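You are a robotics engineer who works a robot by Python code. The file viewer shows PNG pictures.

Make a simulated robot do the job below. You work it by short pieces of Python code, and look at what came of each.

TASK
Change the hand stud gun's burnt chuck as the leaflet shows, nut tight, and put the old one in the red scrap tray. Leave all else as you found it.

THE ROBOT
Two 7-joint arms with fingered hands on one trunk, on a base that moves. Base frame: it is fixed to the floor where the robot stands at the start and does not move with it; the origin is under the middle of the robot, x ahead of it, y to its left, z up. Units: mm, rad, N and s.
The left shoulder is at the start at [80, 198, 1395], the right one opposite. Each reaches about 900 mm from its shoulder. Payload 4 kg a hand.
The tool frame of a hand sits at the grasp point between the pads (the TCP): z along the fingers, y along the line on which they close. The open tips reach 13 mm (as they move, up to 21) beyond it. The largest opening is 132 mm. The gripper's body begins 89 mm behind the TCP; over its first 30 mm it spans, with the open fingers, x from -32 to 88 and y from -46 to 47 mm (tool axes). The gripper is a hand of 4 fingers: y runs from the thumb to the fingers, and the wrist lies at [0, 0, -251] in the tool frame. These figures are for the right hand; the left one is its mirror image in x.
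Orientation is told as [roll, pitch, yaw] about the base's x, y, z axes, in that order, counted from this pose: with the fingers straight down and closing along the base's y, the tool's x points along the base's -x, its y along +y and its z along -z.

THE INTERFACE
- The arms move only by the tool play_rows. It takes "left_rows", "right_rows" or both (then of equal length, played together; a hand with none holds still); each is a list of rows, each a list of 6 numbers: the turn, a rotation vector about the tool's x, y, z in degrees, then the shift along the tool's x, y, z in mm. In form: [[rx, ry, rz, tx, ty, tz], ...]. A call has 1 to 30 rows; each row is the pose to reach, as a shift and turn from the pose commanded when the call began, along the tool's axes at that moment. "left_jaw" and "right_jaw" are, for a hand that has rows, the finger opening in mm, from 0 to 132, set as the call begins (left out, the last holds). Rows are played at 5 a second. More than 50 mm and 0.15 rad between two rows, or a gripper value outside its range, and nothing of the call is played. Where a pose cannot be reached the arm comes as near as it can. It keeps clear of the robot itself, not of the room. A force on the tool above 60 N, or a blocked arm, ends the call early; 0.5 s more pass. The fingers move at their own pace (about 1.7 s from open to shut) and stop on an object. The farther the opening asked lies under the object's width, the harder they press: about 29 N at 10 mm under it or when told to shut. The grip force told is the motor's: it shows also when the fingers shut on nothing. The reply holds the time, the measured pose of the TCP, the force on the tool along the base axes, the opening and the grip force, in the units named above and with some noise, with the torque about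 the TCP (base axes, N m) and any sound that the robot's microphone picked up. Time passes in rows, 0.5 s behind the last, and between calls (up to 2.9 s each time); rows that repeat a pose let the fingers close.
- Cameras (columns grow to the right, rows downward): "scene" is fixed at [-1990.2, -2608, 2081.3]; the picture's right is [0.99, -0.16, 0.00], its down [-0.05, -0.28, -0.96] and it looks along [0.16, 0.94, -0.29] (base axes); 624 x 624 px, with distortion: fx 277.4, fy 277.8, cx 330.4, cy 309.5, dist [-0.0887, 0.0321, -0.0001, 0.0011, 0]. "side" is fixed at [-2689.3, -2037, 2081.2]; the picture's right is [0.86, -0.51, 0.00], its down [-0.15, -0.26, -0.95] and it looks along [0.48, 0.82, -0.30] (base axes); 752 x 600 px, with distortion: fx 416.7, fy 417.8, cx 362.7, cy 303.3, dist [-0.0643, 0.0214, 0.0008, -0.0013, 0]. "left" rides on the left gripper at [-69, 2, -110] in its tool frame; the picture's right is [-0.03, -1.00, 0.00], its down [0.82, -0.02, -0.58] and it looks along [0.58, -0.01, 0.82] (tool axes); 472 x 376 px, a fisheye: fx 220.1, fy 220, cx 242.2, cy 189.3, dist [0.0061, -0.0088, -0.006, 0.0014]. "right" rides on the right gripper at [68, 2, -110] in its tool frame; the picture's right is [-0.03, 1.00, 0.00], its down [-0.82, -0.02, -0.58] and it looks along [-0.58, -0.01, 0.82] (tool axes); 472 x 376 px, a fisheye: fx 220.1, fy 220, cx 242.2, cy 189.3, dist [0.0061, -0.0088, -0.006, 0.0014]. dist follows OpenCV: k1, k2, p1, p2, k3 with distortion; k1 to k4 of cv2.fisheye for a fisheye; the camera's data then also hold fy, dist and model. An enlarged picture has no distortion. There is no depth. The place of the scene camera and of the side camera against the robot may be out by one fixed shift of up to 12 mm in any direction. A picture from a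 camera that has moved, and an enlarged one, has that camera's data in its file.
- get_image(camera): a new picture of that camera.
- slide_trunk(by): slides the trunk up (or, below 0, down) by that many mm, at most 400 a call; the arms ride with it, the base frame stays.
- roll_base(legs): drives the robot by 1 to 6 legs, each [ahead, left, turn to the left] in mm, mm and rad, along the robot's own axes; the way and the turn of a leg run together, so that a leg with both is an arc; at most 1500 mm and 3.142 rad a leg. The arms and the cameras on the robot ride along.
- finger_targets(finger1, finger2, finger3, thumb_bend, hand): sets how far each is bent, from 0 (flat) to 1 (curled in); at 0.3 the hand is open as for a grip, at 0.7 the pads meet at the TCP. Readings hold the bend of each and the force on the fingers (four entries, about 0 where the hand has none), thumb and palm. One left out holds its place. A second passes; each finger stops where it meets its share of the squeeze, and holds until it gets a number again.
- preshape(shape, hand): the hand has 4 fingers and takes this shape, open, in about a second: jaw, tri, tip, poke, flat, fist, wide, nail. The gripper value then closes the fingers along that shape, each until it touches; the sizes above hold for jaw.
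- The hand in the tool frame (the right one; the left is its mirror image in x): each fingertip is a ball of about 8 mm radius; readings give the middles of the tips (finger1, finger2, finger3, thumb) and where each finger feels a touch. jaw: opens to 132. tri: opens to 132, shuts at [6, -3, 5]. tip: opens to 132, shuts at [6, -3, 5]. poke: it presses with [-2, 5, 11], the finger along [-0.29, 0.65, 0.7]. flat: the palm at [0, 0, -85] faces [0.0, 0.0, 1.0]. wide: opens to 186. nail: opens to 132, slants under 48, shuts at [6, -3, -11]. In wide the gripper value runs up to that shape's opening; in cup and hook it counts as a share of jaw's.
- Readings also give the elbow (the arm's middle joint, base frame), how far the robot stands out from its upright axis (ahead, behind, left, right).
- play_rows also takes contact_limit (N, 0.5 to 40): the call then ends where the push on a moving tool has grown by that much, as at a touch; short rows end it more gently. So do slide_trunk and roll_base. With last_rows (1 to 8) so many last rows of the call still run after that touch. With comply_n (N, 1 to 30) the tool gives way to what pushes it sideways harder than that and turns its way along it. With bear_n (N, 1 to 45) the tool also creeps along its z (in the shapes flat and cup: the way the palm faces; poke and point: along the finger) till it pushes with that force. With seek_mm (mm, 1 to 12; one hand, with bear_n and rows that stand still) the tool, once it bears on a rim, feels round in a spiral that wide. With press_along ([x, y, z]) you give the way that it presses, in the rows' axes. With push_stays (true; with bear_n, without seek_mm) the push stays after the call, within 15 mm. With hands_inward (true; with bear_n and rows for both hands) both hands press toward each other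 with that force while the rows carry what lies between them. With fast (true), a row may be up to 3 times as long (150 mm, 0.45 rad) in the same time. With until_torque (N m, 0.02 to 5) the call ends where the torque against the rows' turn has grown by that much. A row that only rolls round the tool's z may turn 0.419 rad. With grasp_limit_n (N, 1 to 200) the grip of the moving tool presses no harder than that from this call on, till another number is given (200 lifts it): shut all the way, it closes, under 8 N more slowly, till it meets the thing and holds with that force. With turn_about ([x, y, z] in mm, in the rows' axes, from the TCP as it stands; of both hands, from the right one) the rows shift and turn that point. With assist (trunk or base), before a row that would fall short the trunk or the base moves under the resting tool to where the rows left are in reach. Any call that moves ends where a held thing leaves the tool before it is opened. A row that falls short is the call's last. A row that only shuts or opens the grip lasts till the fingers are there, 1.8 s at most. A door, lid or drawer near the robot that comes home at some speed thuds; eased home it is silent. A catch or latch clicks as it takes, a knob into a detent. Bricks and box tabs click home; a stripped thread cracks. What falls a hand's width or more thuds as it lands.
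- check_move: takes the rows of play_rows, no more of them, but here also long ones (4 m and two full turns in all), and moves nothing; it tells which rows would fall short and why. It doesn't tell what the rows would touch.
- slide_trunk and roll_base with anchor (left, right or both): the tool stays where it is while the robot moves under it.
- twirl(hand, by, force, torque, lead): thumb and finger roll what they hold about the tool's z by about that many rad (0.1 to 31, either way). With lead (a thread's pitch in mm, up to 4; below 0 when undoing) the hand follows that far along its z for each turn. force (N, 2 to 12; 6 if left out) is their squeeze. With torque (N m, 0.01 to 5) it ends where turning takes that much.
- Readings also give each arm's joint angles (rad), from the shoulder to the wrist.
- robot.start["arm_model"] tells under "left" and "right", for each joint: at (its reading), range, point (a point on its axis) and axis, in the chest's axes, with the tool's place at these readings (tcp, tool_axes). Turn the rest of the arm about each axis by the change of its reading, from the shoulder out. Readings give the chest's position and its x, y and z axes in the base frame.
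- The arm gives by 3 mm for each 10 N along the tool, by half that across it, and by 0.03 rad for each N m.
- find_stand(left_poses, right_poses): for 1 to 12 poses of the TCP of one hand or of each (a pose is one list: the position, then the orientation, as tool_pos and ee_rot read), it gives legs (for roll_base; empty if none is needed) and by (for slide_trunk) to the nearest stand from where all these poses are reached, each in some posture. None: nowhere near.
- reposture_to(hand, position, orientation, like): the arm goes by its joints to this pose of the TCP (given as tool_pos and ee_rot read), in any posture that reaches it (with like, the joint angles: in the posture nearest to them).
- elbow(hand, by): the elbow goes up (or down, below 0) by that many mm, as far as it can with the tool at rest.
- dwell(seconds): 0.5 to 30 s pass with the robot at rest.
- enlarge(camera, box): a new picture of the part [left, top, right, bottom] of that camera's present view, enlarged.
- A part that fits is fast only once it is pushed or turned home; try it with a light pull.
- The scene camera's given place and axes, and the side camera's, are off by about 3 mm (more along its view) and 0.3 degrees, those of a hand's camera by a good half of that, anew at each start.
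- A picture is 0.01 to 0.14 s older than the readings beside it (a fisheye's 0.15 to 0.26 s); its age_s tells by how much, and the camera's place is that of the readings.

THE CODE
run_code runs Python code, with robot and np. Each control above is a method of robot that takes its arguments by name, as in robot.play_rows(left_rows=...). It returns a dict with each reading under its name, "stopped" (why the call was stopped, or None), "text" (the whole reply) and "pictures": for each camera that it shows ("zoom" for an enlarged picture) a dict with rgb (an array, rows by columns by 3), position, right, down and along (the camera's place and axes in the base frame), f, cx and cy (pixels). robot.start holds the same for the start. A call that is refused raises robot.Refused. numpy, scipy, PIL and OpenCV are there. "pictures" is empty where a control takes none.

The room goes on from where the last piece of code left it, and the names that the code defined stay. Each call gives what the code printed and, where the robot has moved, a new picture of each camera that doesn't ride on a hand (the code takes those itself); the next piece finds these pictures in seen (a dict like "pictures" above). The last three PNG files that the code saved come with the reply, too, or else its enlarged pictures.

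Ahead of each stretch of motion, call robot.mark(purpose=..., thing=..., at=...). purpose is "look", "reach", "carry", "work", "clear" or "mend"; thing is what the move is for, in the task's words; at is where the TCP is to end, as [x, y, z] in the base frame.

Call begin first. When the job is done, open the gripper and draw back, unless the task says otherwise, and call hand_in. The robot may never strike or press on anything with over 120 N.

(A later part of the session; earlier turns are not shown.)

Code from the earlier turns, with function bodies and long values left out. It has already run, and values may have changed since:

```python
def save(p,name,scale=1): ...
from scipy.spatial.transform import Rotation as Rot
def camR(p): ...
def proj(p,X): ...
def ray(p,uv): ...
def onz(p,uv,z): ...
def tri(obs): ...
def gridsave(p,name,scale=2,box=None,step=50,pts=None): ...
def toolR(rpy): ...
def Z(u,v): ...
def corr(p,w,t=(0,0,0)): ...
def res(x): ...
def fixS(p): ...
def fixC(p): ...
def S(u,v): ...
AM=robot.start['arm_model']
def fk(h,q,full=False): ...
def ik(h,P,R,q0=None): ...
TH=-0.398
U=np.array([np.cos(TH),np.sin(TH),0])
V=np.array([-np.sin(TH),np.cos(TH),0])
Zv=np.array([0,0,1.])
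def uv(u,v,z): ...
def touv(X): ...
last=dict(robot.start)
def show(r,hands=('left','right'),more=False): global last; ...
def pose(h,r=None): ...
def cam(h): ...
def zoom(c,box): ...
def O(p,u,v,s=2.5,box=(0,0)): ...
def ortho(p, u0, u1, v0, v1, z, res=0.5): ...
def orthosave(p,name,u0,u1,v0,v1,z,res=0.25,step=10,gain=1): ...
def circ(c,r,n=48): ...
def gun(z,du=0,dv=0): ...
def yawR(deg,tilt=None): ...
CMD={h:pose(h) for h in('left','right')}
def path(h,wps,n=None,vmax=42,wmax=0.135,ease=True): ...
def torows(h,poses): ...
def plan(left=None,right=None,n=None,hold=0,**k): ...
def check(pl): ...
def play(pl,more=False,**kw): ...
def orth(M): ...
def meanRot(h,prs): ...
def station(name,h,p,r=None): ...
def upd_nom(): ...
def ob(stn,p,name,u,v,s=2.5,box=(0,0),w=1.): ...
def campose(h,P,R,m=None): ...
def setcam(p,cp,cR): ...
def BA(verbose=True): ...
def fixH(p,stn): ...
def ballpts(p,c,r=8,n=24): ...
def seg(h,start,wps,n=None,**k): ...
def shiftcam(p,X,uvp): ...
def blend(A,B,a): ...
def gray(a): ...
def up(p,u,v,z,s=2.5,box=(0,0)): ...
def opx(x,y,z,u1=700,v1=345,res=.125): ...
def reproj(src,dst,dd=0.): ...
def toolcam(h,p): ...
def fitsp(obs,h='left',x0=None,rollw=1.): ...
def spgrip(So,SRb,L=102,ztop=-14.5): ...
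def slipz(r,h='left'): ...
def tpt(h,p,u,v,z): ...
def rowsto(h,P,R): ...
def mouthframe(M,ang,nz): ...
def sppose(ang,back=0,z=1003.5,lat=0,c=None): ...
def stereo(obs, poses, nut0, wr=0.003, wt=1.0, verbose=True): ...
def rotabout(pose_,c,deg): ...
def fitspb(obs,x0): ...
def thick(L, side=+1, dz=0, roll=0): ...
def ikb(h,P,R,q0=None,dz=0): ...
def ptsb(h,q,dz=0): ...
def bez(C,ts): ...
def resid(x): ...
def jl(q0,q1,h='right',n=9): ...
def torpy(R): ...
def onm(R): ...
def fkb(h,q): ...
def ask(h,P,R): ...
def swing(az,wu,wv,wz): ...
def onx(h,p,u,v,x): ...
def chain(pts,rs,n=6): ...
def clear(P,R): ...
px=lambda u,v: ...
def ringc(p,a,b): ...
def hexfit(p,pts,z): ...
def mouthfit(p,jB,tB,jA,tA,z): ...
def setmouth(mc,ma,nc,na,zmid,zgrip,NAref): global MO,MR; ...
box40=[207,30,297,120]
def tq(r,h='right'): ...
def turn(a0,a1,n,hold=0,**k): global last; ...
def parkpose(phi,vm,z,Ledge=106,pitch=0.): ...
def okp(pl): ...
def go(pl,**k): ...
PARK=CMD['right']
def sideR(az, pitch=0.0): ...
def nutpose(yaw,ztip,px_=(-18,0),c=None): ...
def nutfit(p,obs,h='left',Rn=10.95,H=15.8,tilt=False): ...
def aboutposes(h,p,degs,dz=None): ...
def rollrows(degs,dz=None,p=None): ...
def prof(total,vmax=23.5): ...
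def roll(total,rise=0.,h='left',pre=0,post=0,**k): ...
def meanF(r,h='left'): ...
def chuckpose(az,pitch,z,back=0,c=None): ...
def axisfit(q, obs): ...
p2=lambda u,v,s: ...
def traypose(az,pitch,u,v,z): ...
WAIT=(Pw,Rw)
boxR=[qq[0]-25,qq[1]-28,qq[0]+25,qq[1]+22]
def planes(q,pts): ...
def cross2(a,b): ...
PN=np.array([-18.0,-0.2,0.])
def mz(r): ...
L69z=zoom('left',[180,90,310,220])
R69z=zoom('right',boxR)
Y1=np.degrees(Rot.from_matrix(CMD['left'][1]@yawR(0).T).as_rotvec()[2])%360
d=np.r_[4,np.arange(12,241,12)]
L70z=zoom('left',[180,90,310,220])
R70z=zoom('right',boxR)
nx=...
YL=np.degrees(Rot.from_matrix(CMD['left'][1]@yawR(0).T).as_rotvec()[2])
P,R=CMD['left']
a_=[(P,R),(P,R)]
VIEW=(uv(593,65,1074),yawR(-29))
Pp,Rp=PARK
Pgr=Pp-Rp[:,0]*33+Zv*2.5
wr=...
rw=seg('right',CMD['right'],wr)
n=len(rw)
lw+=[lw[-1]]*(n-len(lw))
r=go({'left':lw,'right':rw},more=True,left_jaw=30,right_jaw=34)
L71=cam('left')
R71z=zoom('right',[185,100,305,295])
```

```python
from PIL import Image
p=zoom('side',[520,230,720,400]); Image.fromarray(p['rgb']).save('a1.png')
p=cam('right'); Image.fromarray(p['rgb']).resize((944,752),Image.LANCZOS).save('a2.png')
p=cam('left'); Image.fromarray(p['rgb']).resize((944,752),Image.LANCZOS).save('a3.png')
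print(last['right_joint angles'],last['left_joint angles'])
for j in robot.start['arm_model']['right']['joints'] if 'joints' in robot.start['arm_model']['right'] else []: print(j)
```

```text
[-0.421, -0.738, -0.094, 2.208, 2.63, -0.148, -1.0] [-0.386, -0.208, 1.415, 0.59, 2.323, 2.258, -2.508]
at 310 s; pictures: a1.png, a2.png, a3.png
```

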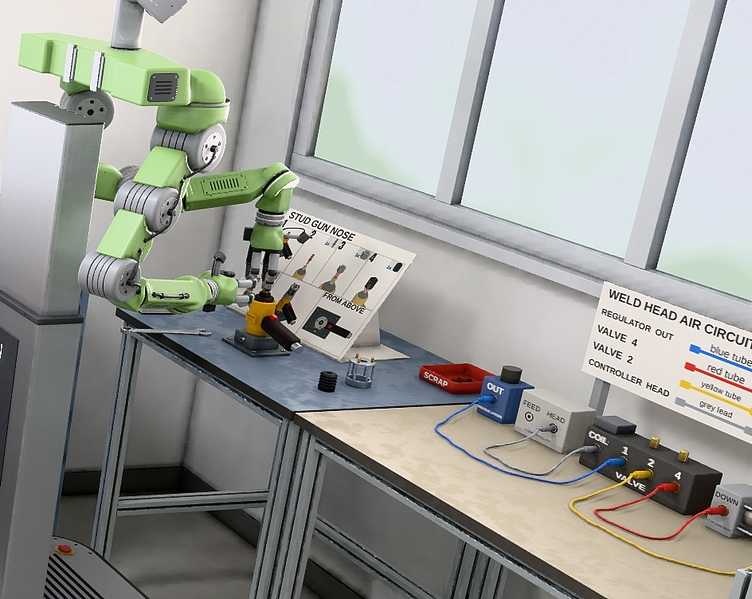

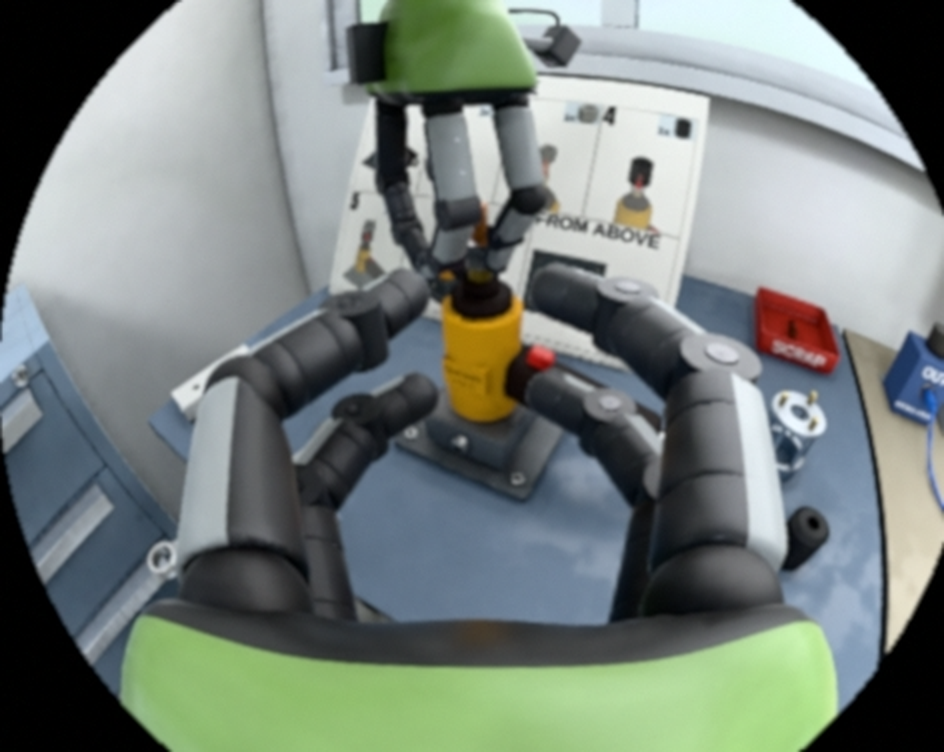

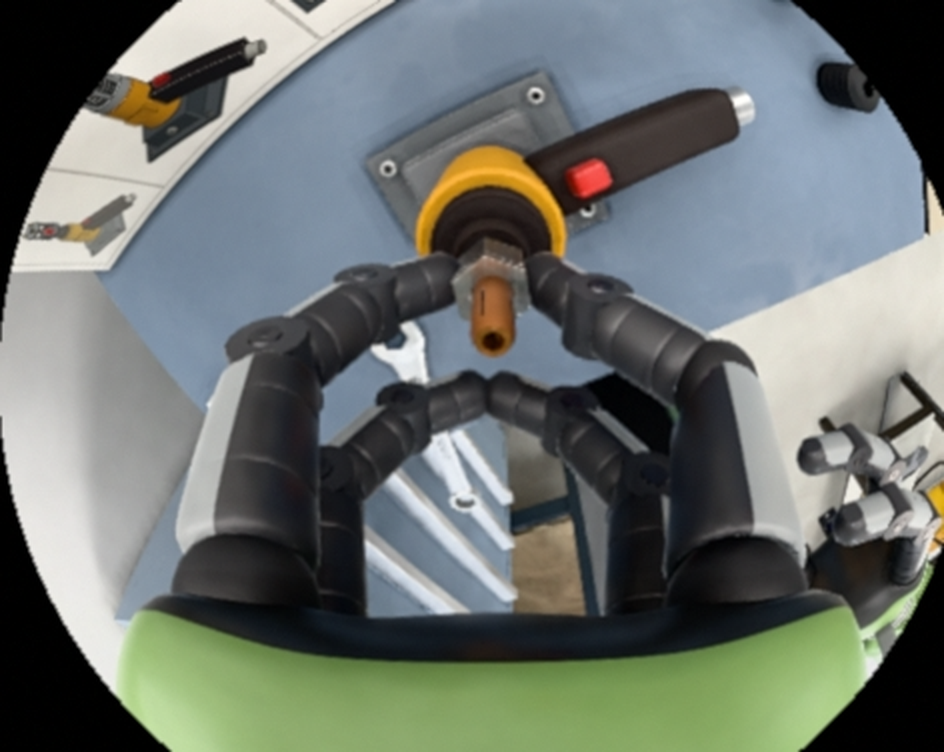

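```python
print(np.array(AM['right']['range']))
Pgr=PARK[0]-PARK[1][:,0]*33+Zv*2.5; Rgr=PARK[1]
print(touv(Pgr), [touv(Rgr[:,i]) for i in range(3)])
pre=(Pgr-Rgr[:,2]*38,Rgr); print(touv(pre[0]))
def rollside(az,pitch,rl):
    return sideR(az,pitch)@Rot.from_euler('z',np.radians(rl)).as_matrix()
print(np.degrees(Rot.from_matrix(sideR(73,0).T@Rgr).as_rotvec()))
qn=np.array(last['right_joint angles'])
for q in (qn,np.array([-0.86,-0.255,0.138,0.923,2.878,-0.986,-2.553])):
    print(ptsb('right',q))
cands={
 'A':[(uv(480,10,1020),rollside(45,5,-25)),(uv(430,80,950),rollside(62,3,-60)),(uv(414,112,880),rollside(70,0,-85)),pre],
 'B':[(uv(490,15,1030),rollside(50,0,-10)),(uv(440,80,960),rollside(66,0,-50)),(uv(425,112,880),rollside(72,0,-85)),pre],
 'C':[(uv(490,15,1030),rollside(45,-5,-40)),(uv(440,80,960),rollside(62,-5,-80)),(uv(430,112,880),rollside(72,0,-90)),pre],
}
for k,w in cands.items():
    pl=plan(right=w); print(k); okp(pl)
```

```text
[[-1.87  1.87]
 [-1.15  2.16]
 [-0.45  1.66]
 [ 0.03  2.57]
 [-2.86  2.86]
 [-2.86  2.86]
 [-3.    3.  ]]
[448.32 168.89 843.29] [array([-0.95,  0.32, -0.04]), array([-0.04,  0.01,  1.  ]), array([0.32, 0.95, 0.01])]
[436.22 132.87 843.02]
[ -1.54  -0.96 -92.46]
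[[ 229.77 -187.76 1509.77]
 [ 229.74 -187.76 1409.67]
 [ 126.81 -234.35 1285.45]
 [  35.8  -275.47 1145.75]
 [ 116.73 -238.87 1091.42]
 [ 302.23 -155.15 1051.22]
 [ 363.69 -122.19 1045.19]]
[[ 229.77 -187.76 1509.77]
 [ 229.73 -187.78 1409.67]
 [ 202.24 -220.05 1247.19]
 [ 212.75 -207.76 1076.23]
 [ 242.26 -173.2   982.55]
 [ 339.58  -59.55  838.85]
 [ 361.71    6.85  839.23]]
A
16 rows: every row is in reach
B
17 rows: every row is in reach
C
17 rows: every row is in reach
at 310 s; pictures: scene, side
```

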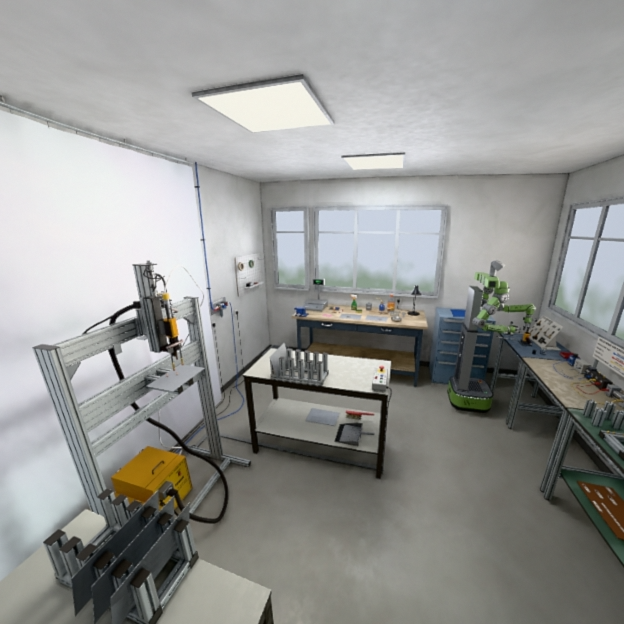

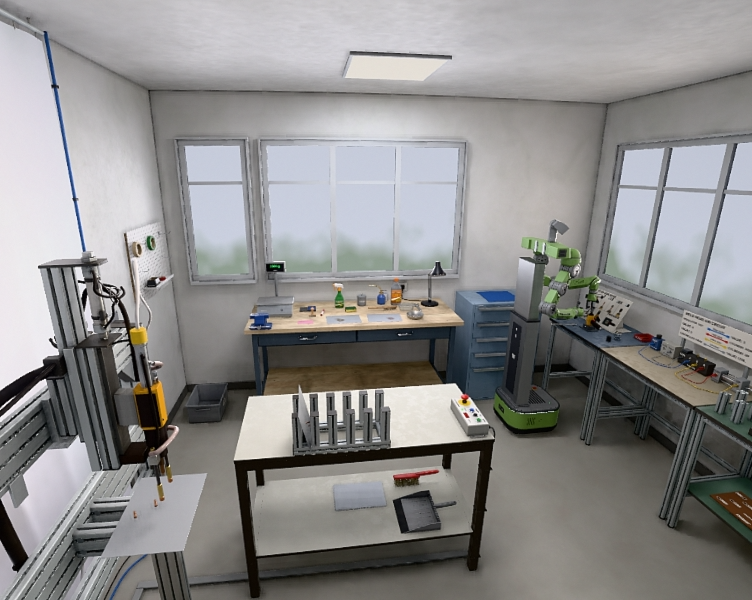

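```python
PL0=CMD['left']
plr=plan(right=cands['A'])['right']; n=len(plr)
up=(PL0[0]+Zv*50,PL0[1])
pll=[PL0]*3+seg('left',PL0,[(PL0[0]+Zv*25,PL0[1]),up,VIEW],n=9)
print([touv(p[0]).round() for p in pll])
pll=pll+[pll[-1]]*(n-len(pll))
robot.mark(purpose='reach',thing='spanner',at=[float(x) for x in pre[0]])
r=go({'left':pll,'right':plr},left_jaw=30,right_jaw=30)
print(r['right_joint angles'])
L60=zoom('left',box40); gridsave(L60,'a1.png',2.5,None,20) if False else None
Image.fromarray(L60['rgb']).save('a1.png'); print(L60['rgb'].shape)
R60=cam('right'); Image.fromarray(R60['rgb']).resize((944,752),Image.LANCZOS).save('a2.png')
R60z=zoom('right',[175,115,305,265]); Image.fromarray(R60z['rgb']).save('a3.png')
```

```text
[array([ 638.,   43., 1008.]), array([ 638.,   43., 1008.]), array([ 638.,   43., 1008.]), array([ 638.,   43., 1012.]), array([ 638.,   43., 1023.]), array([ 638.,   43., 1038.]), array([ 638.,   43., 1053.]), array([ 632.,   45., 1066.]), array([ 620.,   52., 1071.]), array([ 606.,   58., 1073.]), array([ 596.,   63., 1074.]), array([ 593.,   65., 1074.])]
16 rows: every row is in reach
t 313.9 stopped: None
left pos [573.2, -171.2, 1073.1] uv [ 594.75   64.34 1073.1 ] rot [-0.001, 0.0, -0.906] F [-0.2, -0.9, 0.2] M [-0.04, -0.02, -0.03] open 30.3 grip 0.1
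right pos [453.9, -48.7, 844.1] uv [437.3  131.03 844.1 ] rot [1.575, -0.045, -0.723] F [-0.6, 0.3, -0.1] M [0.01, 0.0, 0.0] open 29.3 grip 0.0
   err [ 1.75 -0.66 -0.9 ] [-0.04  0.05 -0.11]
   err [ 1.08 -1.84  1.08] [-0.2   0.02 -0.04]
[-0.562, -0.161, -0.164, 1.14, 2.585, -1.141, -2.288]
(472, 472, 3)
at 314 s; pictures: scene, side, a1.png, a2.png, a3.png
```

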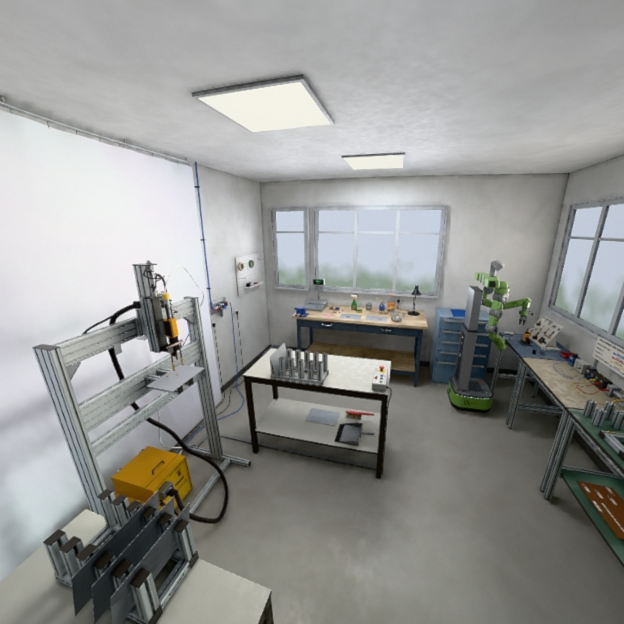

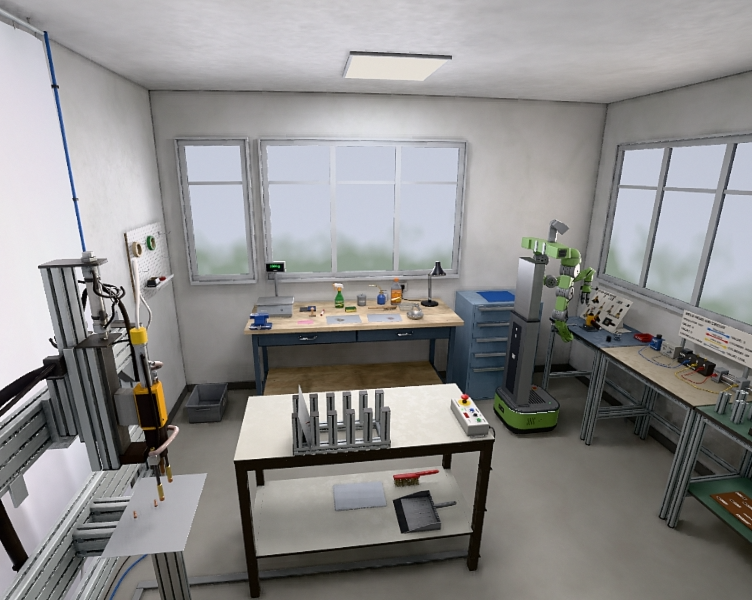

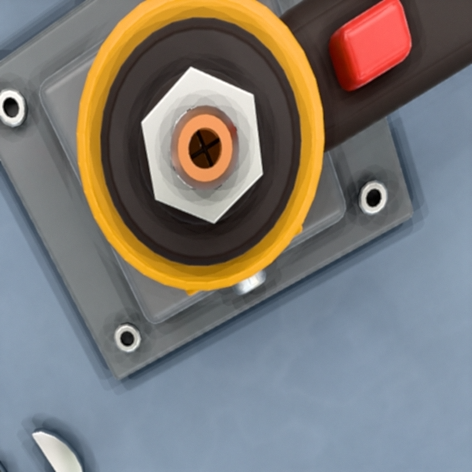

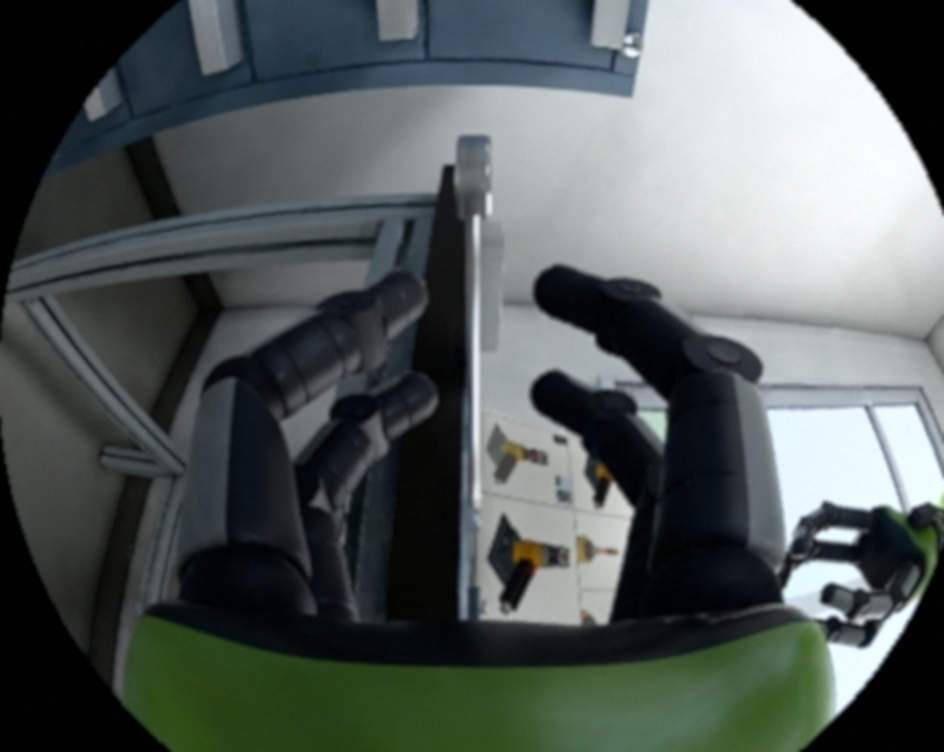

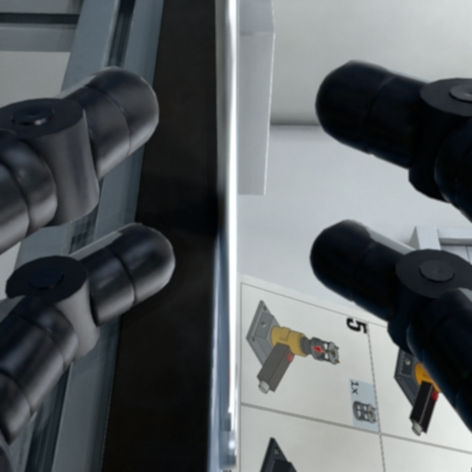

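```python
L60f=cam('left'); Image.fromarray(L60f['rgb']).resize((944,752),Image.LANCZOS).save('a2.png')
Image.fromarray(L60['rgb']).resize((1180,1180),Image.BICUBIC).save('a1.png')
```

```text
at 314 s; pictures: a2.png, a1.png
```

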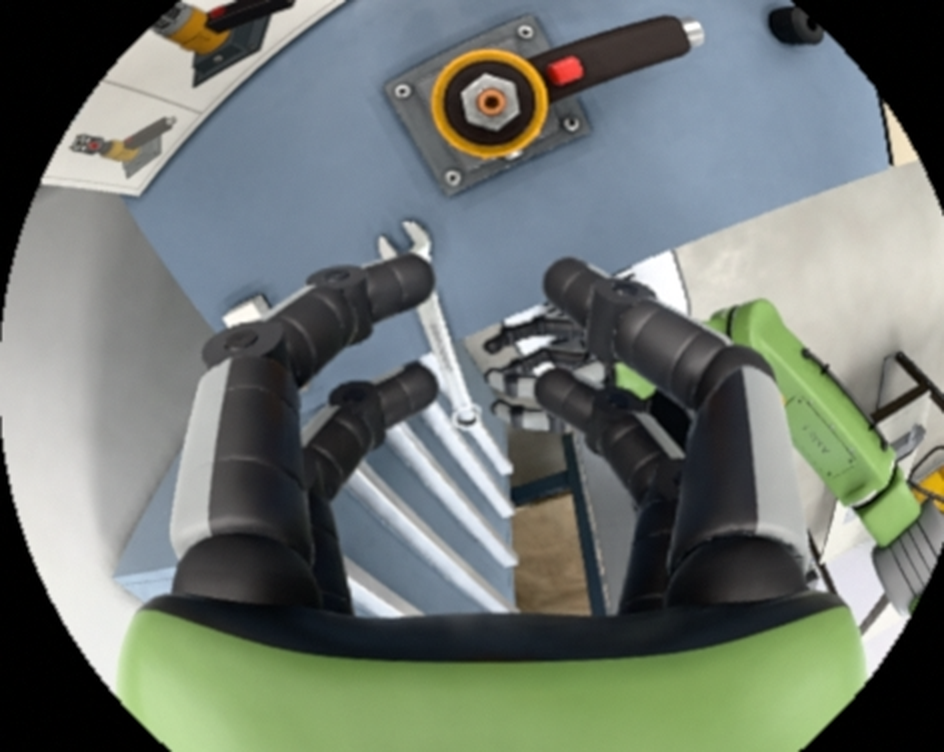

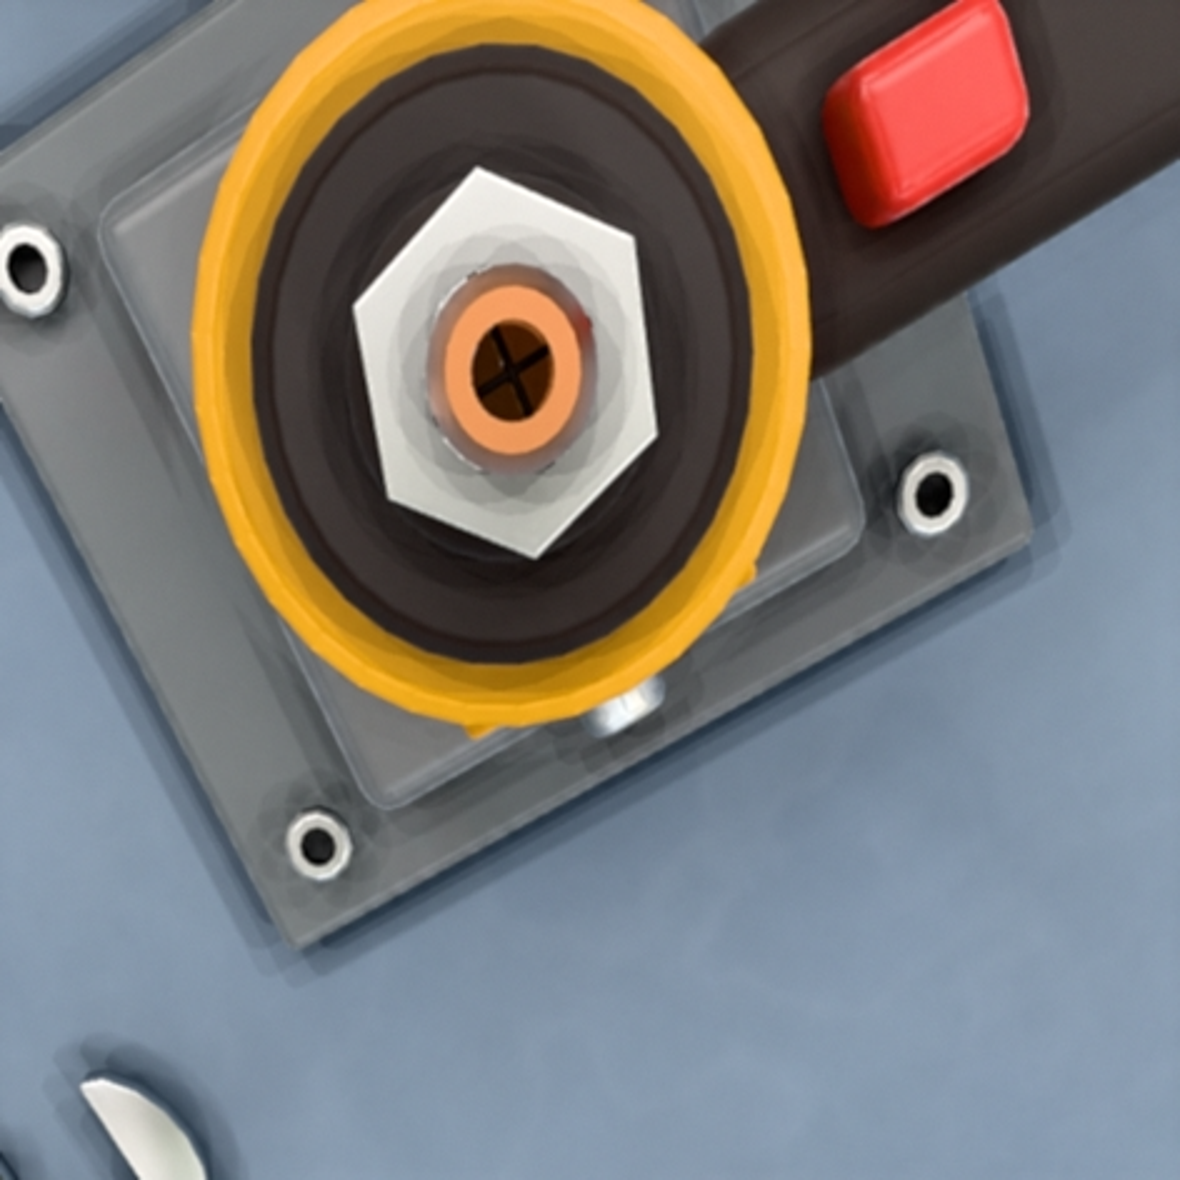

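```python
LP=pose('left')
q=setcam(L60,*campose('left',*LP))
print(hexfit(q,[(477,166),(635,236),(658,436),(536,560),(388,498),(353,305)],1011.5))
L60s=zoom('left',[180,100,300,230]); Image.fromarray(L60s['rgb']).resize((1180,int(1180*L60s['rgb'].shape[0]/L60s['rgb'].shape[1])),Image.BICUBIC).save('a1.png'); print(L60s['rgb'].shape)
```

```text
(array([654.75,  31.26]), np.float64(-16.6242418584743), np.float64(11.08319519292492))
(472, 472, 3)
at 314 s; pictures: a1.png
```

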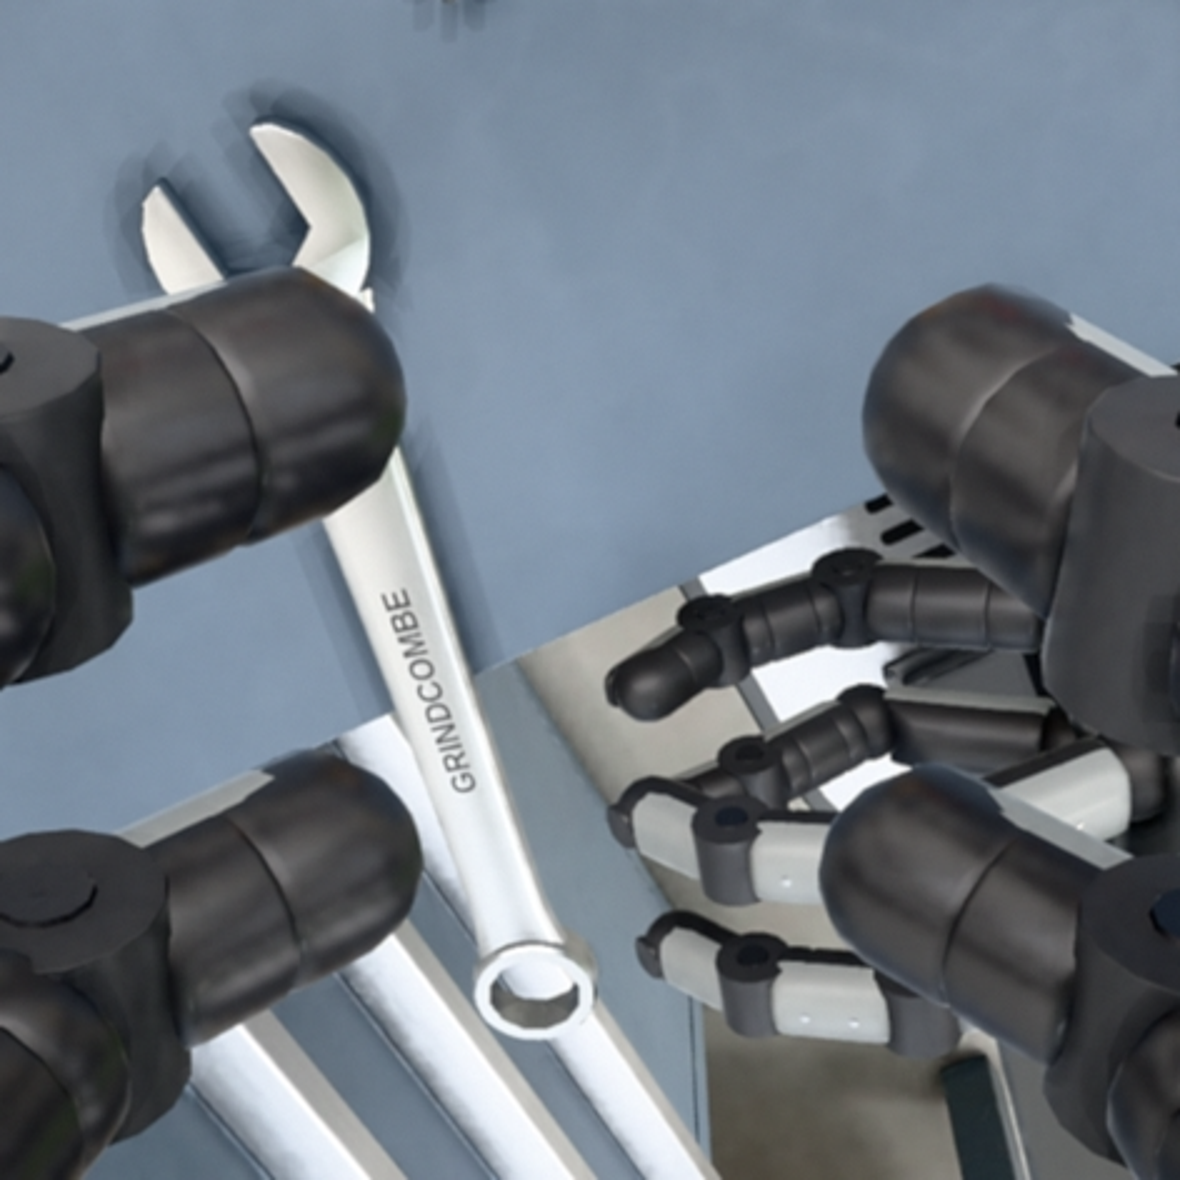

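```python
NA=-16.6
q=setcam(L60s,*campose('left',*LP))
f=lambda u,v,z: touv(onz(q,px(u,v),z))
print('shank L edge',f(330,530,844),f(390,712,844),f(478,945,844))
print('shank R edge',f(405,465,844),f(473,672,844),f(555,925,844))
print('ring top c',f(533,990,848),'ring',f(476,990,848),f(594,990,848))
print('bench edge',f(500,665,840.5),f(700,580,840.5),f(330,742,840.5))
PR,RR=pose('right'); tips=np.array(last['right_fingertips']); print(tips)
for t,pp in zip([(-18,-23,5),(-18,23,5),(18,23,5)],[(650,688),(640,815),(668,948)]):
    X=PR+RR@np.array(t,float); print(t,touv(X),f(*pp,X[2]))
print('jaw',f(310,228,847),f(252,128,847),f(158,185,847))
```

```text
shank L edge [531.65 162.4  844.  ] [489.41 174.2  844.  ] [425.16 189.49 844.  ]
shank R edge [536.76 141.74 844.  ] [489.81 153.47 844.  ] [422.1  170.66 844.  ]
ring top c [410.1  182.96 848.  ] ring [416.28 194.87 848.  ] [403.49 170.22 848.  ]
bench edge [486.96 148.76 840.5 ] [485.57 102.18 840.5 ] [487.17 191.33 840.5 ]
[[ 17.8  23.3   4.8]
 [-17.9  23.3   4. ]
 [-18.2 -22.6   4.5]
 [ 17.9 -22.9   4.7]]
(-18, -23, 5) [456.94 129.79 821.95] [457.06 127.89 821.95]
(-18, 23, 5) [454.92 130.26 867.91] [455.82 131.56 867.91]
(18, 23, 5) [420.84 141.75 866.29] [420.35 142.79 866.29]
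jaw [585.16 132.04 847.  ] [604.57 131.5  847.  ] [604.09 151.85 847.  ]
at 314 s; pictures: none, as the robot has not moved
```

```python
Pg2=(CMD['right'][0]+Rgr[:,2]*39-Zv*1.2,Rgr)
robot.mark(purpose='reach',thing='spanner',at=[float(x) for x in Pg2[0]])
r=go(plan(right=[Pg2],n=4))
if r is not None and not r['stopped']:
    r=play({'right':[Pg2]*6},more=True,right_jaw=0,grasp_limit_n=200)
R61z=zoom('right',[175,115,305,265]); Image.fromarray(R61z['rgb']).save('a2.png')
L61s=zoom('left',[180,100,300,230]); Image.fromarray(L61s['rgb']).resize((1180,1180),Image.BICUBIC).save('a1.png')
```

```text
4 rows: every row is in reach
t 315.2 stopped: None
right pos [479.9, -18.9, 844.2] uv [449.72 168.57 844.2 ] rot [1.576, -0.045, -0.723] F [-0.3, -0.6, -0.8] M [0.05, -0.01, -0.01] open 29.3 grip 0.1
   err [ 1.08 -1.26  2.11] [-0.15 -0.02 -0.04]
t 317.8 stopped: None
right pos [480.0, -18.8, 844.7] uv [449.77 168.71 844.7 ] rot [1.574, -0.042, -0.72] F [-0.8, 0.2, -0.5] M [0.02, 0.07, 0.0] open 0.9 grip 28.9
   q [-0.7, -0.082, -0.159, 1.072, 2.69, -1.04, -2.391] tips [[17.9, 6.7, 3.7], [-17.6, 5.9, 4.3], [-17.9, -8.9, 4.7], [19.4, -7.0, 4.8]] ff [26.8, 25.8, 27.5, 0.1, 26.4, 0.1] bend [0.71, 0.71, 0.7, 0.7]
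  | right_touch: [[20.0, 3.0, 4.1], [-18.2, 1.2, 4.9], [-18.8, -3.5, 5.0], [17.8, -3.5, 4.5]]
   err [ 1.13 -1.13  2.61] [-0.13  0.18  0.13]
at 318 s; pictures: scene, side, a2.png, a1.png
```

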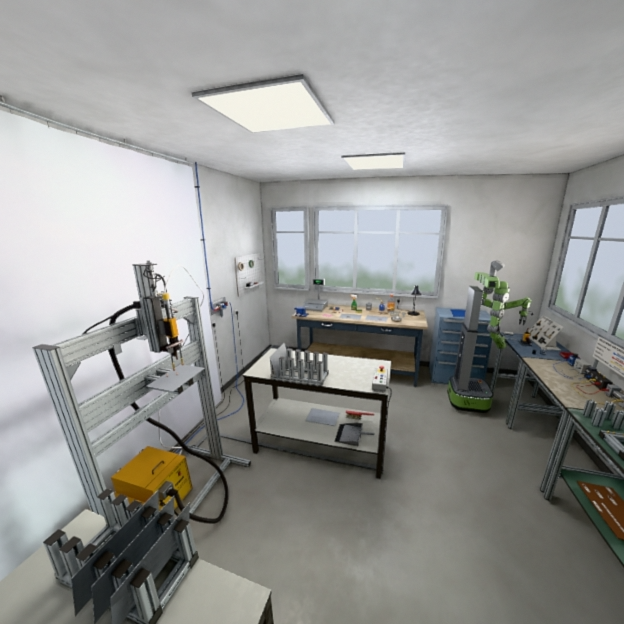

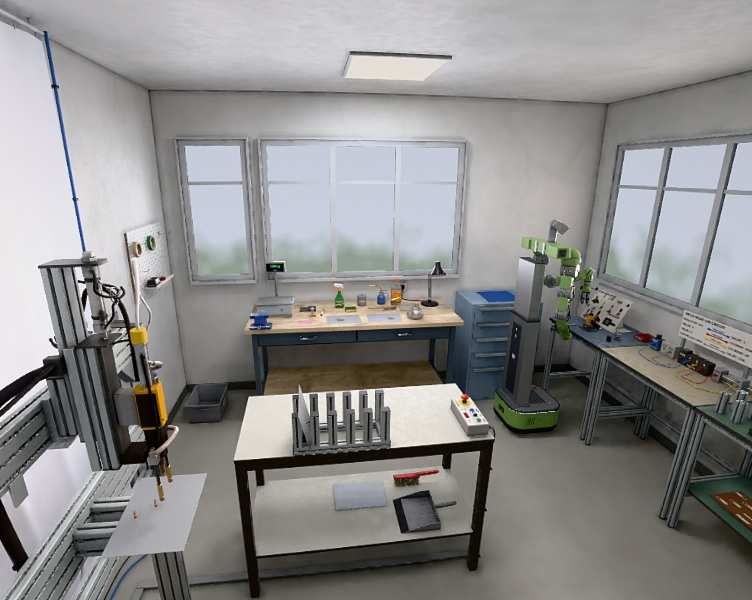

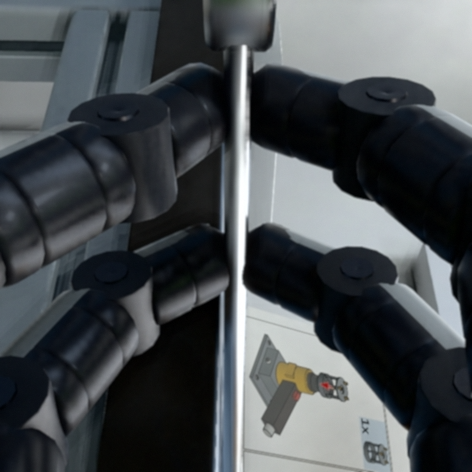

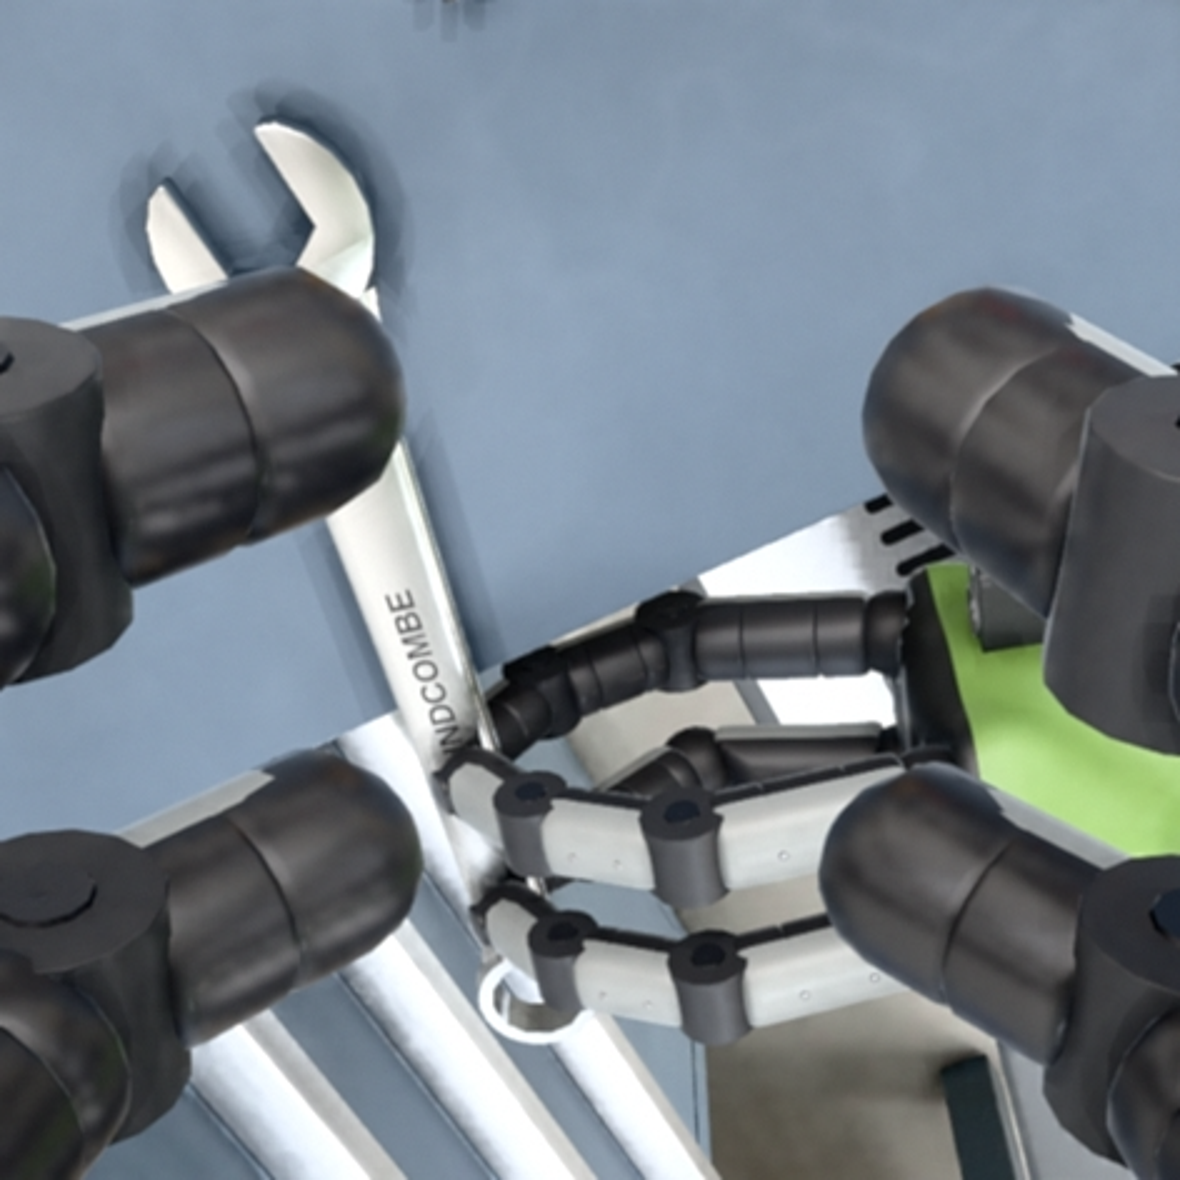

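```python
q=setcam(L61s,*campose('left',*LP))
print(f(315,228,847),f(256,128,847),f(163,183,847))
print('shank',(f(333,530,845)+f(405,462,845))/2,(f(393,712,845)+f(473,672,845))/2,f(535,992,848))
GRAB=CMD['right']; GRABr=pose('right')
Pm=uv(590.8,141.0,844.3); Rm=Rot.from_euler('z',TH+np.radians(0.3)).as_matrix()
MO=GRAB[1].T@(Pm-GRAB[0]); MR=GRAB[1].T@Rm; print(MO,MR)
for a in (43.4,30,-16.6,-30,-40,-50,-60):
    P,R=sppose(a,0,1002.2); print(a,touv(P).round(),'wrist',touv(P-R[:,2]*251).round(),'az',np.degrees(np.arctan2(R[:,2]@V,R[:,2]@U)).round())
def mouthpose(u,v,z,ang,pitch=0):
    Rm=Rot.from_euler('z',TH+np.radians(ang)).as_matrix(); R=Rm@MR.T; return uv(u,v,z)-R@MO,R
wps=[mouthpose(590,140,875,0.3),mouthpose(590,100,960,-7),sppose(NA,45,1000),sppose(NA,27,1002.2)]
pl=plan(right=wps); okp(pl)
rows=pl['right'][1::2]+[sppose(NA,0,1002.2)]+[sppose(a,0,1002.2) for a in (-24,-31,-38,-45,-52,-59)]
print(len(rows)); print(robot.check_move(right_rows=[[float(x) for x in r_] for r_ in torows('right',rows)])['text'])
```

```text
[584.75 131.24 847.  ] [604.25 130.88 847.  ] [603.97 150.86 847.  ]
shank [534.69 151.29 845.  ] [489.94 163.17 845.  ] [409.34 182.84 848.  ]
[-143.9    -4.1    17.95] [[-0.95  0.32 -0.04]
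 [-0.04  0.01  1.  ]
 [ 0.32  0.95  0.01]]
43.4 [ 530.  -44. 1000.] wrist [ 635. -273.  998.] az 115.0
30 [ 516.  -14. 1000.] wrist [ 565. -260.  998.] az 101.0
-16.6 [ 526.  101. 1000.] wrist [ 381. -104.  998.] az 55.0
-30 [ 546.  128. 1000.] wrist [357. -37. 998.] az 41.0
-40 [ 564.  146. 1000.] wrist [349.  16. 998.] az 31.0
-50 [ 585.  160. 1000.] wrist [351.  69. 998.] az 21.0
-60 [ 609.  169. 1000.] wrist [362. 121. 998.] az 11.0
7 rows: every row is in reach
10
right hand would fall short: row 6, 7, 8, 9, 10 (row 6: joint 5 at its end (1 is at the shoulder); short by 15.0 mm and 0.105 rad; another posture of the arm reaches the last pose; with assist the robot looks for a place from which the rows are in reach)
right fingertips at the last pose, as now bent (base frame): [[632.0, -63.0, 1009.0], [626.0, -99.0, 1010.0], [626.0, -100.0, 995.0], [633.0, -63.0, 995.0]]
at 318 s; pictures: scene, side
```

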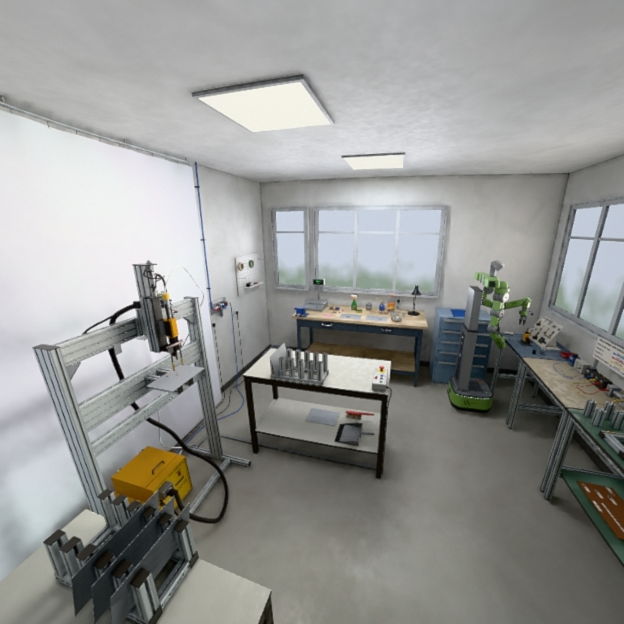

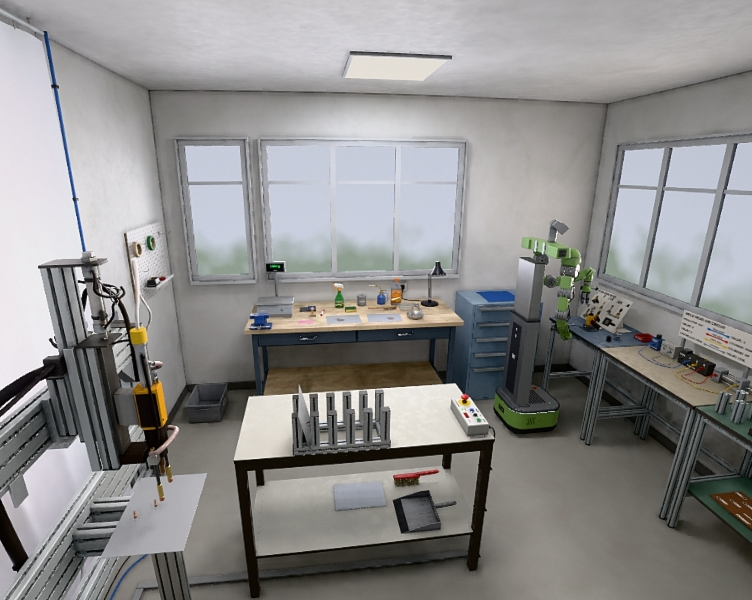

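```python
N2=NA+60
wps=[mouthpose(590,140,875,0.3),mouthpose(585,90,965,12),mouthpose(600,20,998,34),sppose(N2,27,1002.2)]
pl=plan(right=wps); okp(pl)
rows=pl['right']+[sppose(N2,0,1002.2)]+[sppose(N2-a,0,1002.2) for a in (7,14,21,28,35,42)]
print(len(rows)); print(robot.check_move(right_rows=[[float(x) for x in r_] for r_ in torows('right',rows)])['text'])
qn=np.array(last['right_joint angles']); qq=qn
for P,R in rows:
    qq,e=ikb('right',P,R,qq); print(touv(P).round(),qq.round(2),round(e,1),ptsb('right',qq)[3].round())
print('B')
for q0 in (qn,np.array([-0.16,-0.87,0.71,1.41,2.14,-1.36,-1.48])):
  qq=q0
  for a in (-16.6,-25,-33,-41,-50):
    qq,e=ikb('right',*sppose(a,0,1002.2),qq); print(a,qq.round(2),round(e,1),ptsb('right',qq)[3].round())
```

```text
11 rows: right hand would fall short: row 9, 10, 11 (row 9: joint 4, 6 at its end (1 is at the shoulder); short by 4.0 mm and 0.017 rad; the last pose is in reach with the trunk moved by -300.0 mm; with assist the robot looks for a place from which the rows are in reach)
18
right hand would fall short: row 9, 10, 11, 12 (row 9: joint 4, 6 at its end (1 is at the shoulder); short by 4.0 mm and 0.017 rad; another posture of the arm reaches the last pose; with assist the robot looks for a place from which the rows are in reach)
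right fingertips at the last pose, as now bent (base frame): [[483.0, -131.0, 1009.0], [511.0, -154.0, 1010.0], [512.0, -154.0, 995.0], [484.0, -130.0, 995.0]]
[448. 170. 852.] [-0.71 -0.13 -0.14  1.15  2.66 -0.99 -2.37] 0.0 [ 207. -207. 1072.]
[447. 168. 880.] [-0.69 -0.22 -0.09  1.3   2.52 -0.92 -2.25] 0.0 [ 188. -222. 1075.]
[445. 150. 914.] [-0.55 -0.32 -0.02  1.46  2.28 -1.03 -1.96] 0.0 [ 164. -228. 1080.]
[442. 123. 941.] [-0.37 -0.4   0.02  1.57  2.15 -1.25 -1.71] 0.0 [ 143. -221. 1085.]
[440.  91. 962.] [-0.16 -0.43  0.06  1.63  2.12 -1.55 -1.48] 0.0 [ 133. -204. 1088.]
[442.  56. 976.] [ 0.04 -0.39  0.09  1.62  2.21 -1.95 -1.22] 0.0 [ 152. -185. 1083.]
[448.  19. 985.] [ 0.18 -0.31  0.13  1.56  2.38 -2.32 -0.96] 0.0 [ 183. -179. 1078.]
[458. -17. 993.] [ 0.27 -0.22  0.19  1.44  2.69 -2.75 -0.6 ] 0.0 [ 223. -186. 1077.]
[477. -46. 998.] [ 0.28 -0.38  1.35  0.04  2.52 -2.85 -0.97] 7.2 [ 323. -214. 1189.]
[ 502.  -59. 1000.] [ 0.25 -0.21  1.21  0.04  2.5  -2.85 -0.95] 27.1 [ 353. -218. 1185.]
[ 511.  -63. 1000.] [ 0.23 -0.14  1.15  0.04  2.5  -2.85 -0.95] 32.9 [ 364. -219. 1184.]
[ 530.  -44. 1000.] [ 0.19 -0.01  1.02  0.04  2.53 -2.85 -0.93] 18.5 [ 386. -218. 1183.]
[ 522.  -29. 1000.] [ 0.22 -0.19  1.13  0.14  2.5  -2.75 -0.97] 0.0 [ 352. -214. 1174.]
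[ 516.  -12. 1000.] [ 0.22 -0.4   1.2   0.31  2.38 -2.5  -1.11] 0.0 [ 309. -205. 1164.]
[ 511.    5. 1000.] [ 0.2  -0.58  1.26  0.45  2.29 -2.27 -1.25] 0.0 [ 271. -196. 1161.]
[ 509.   23. 1000.] [ 0.16 -0.73  1.3   0.56  2.22 -2.03 -1.38] 0.0 [ 237. -189. 1162.]
[ 509.   40. 1000.] [ 0.08 -0.87  1.32  0.66  2.18 -1.79 -1.52] 0.0 [ 207. -186. 1166.]
[ 511.   58. 1000.] [-0.03 -0.98  1.34  0.73  2.18 -1.52 -1.68] 0.0 [ 182. -189. 1172.]
B
-16.6 [-0.5  -0.58  0.21  1.72  2.15 -0.57 -1.95] 0.0 [ 127. -245. 1099.]
-25 [-0.74 -0.33 -0.21  1.93  2.85 -0.23 -2.79] 1.4 [ 148. -263. 1089.]
-33 [-0.72 -0.28 -0.21  1.94  2.85 -0.13 -2.83] 35.3 [ 159. -250. 1083.]
-41 [-0.7  -0.23 -0.21  1.93  2.85 -0.04 -2.87] 68.7 [ 171. -238. 1079.]
-50 [-1.13 -0.04 -0.22  1.71  1.2   0.9  -1.67] 0.0 [ 223. -201. 1070.]
-16.6 [-0.5  -0.79  0.63  1.44  2.28 -0.61 -2.07] 0.0 [ 134. -241. 1119.]
-25 [-0.74 -0.34 -0.2   1.93  2.85 -0.23 -2.79] 1.4 [ 148. -263. 1089.]
-33 [-0.72 -0.28 -0.21  1.94  2.85 -0.13 -2.83] 35.3 [ 159. -250. 1083.]
-41 [-0.7  -0.23 -0.21  1.93  2.85 -0.04 -2.87] 68.7 [ 171. -238. 1079.]
-50 [-1.13 -0.04 -0.22  1.71  1.2   0.9  -1.67] 0.0 [ 223. -201. 1070.]
at 318 s; pictures: scene, side
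```

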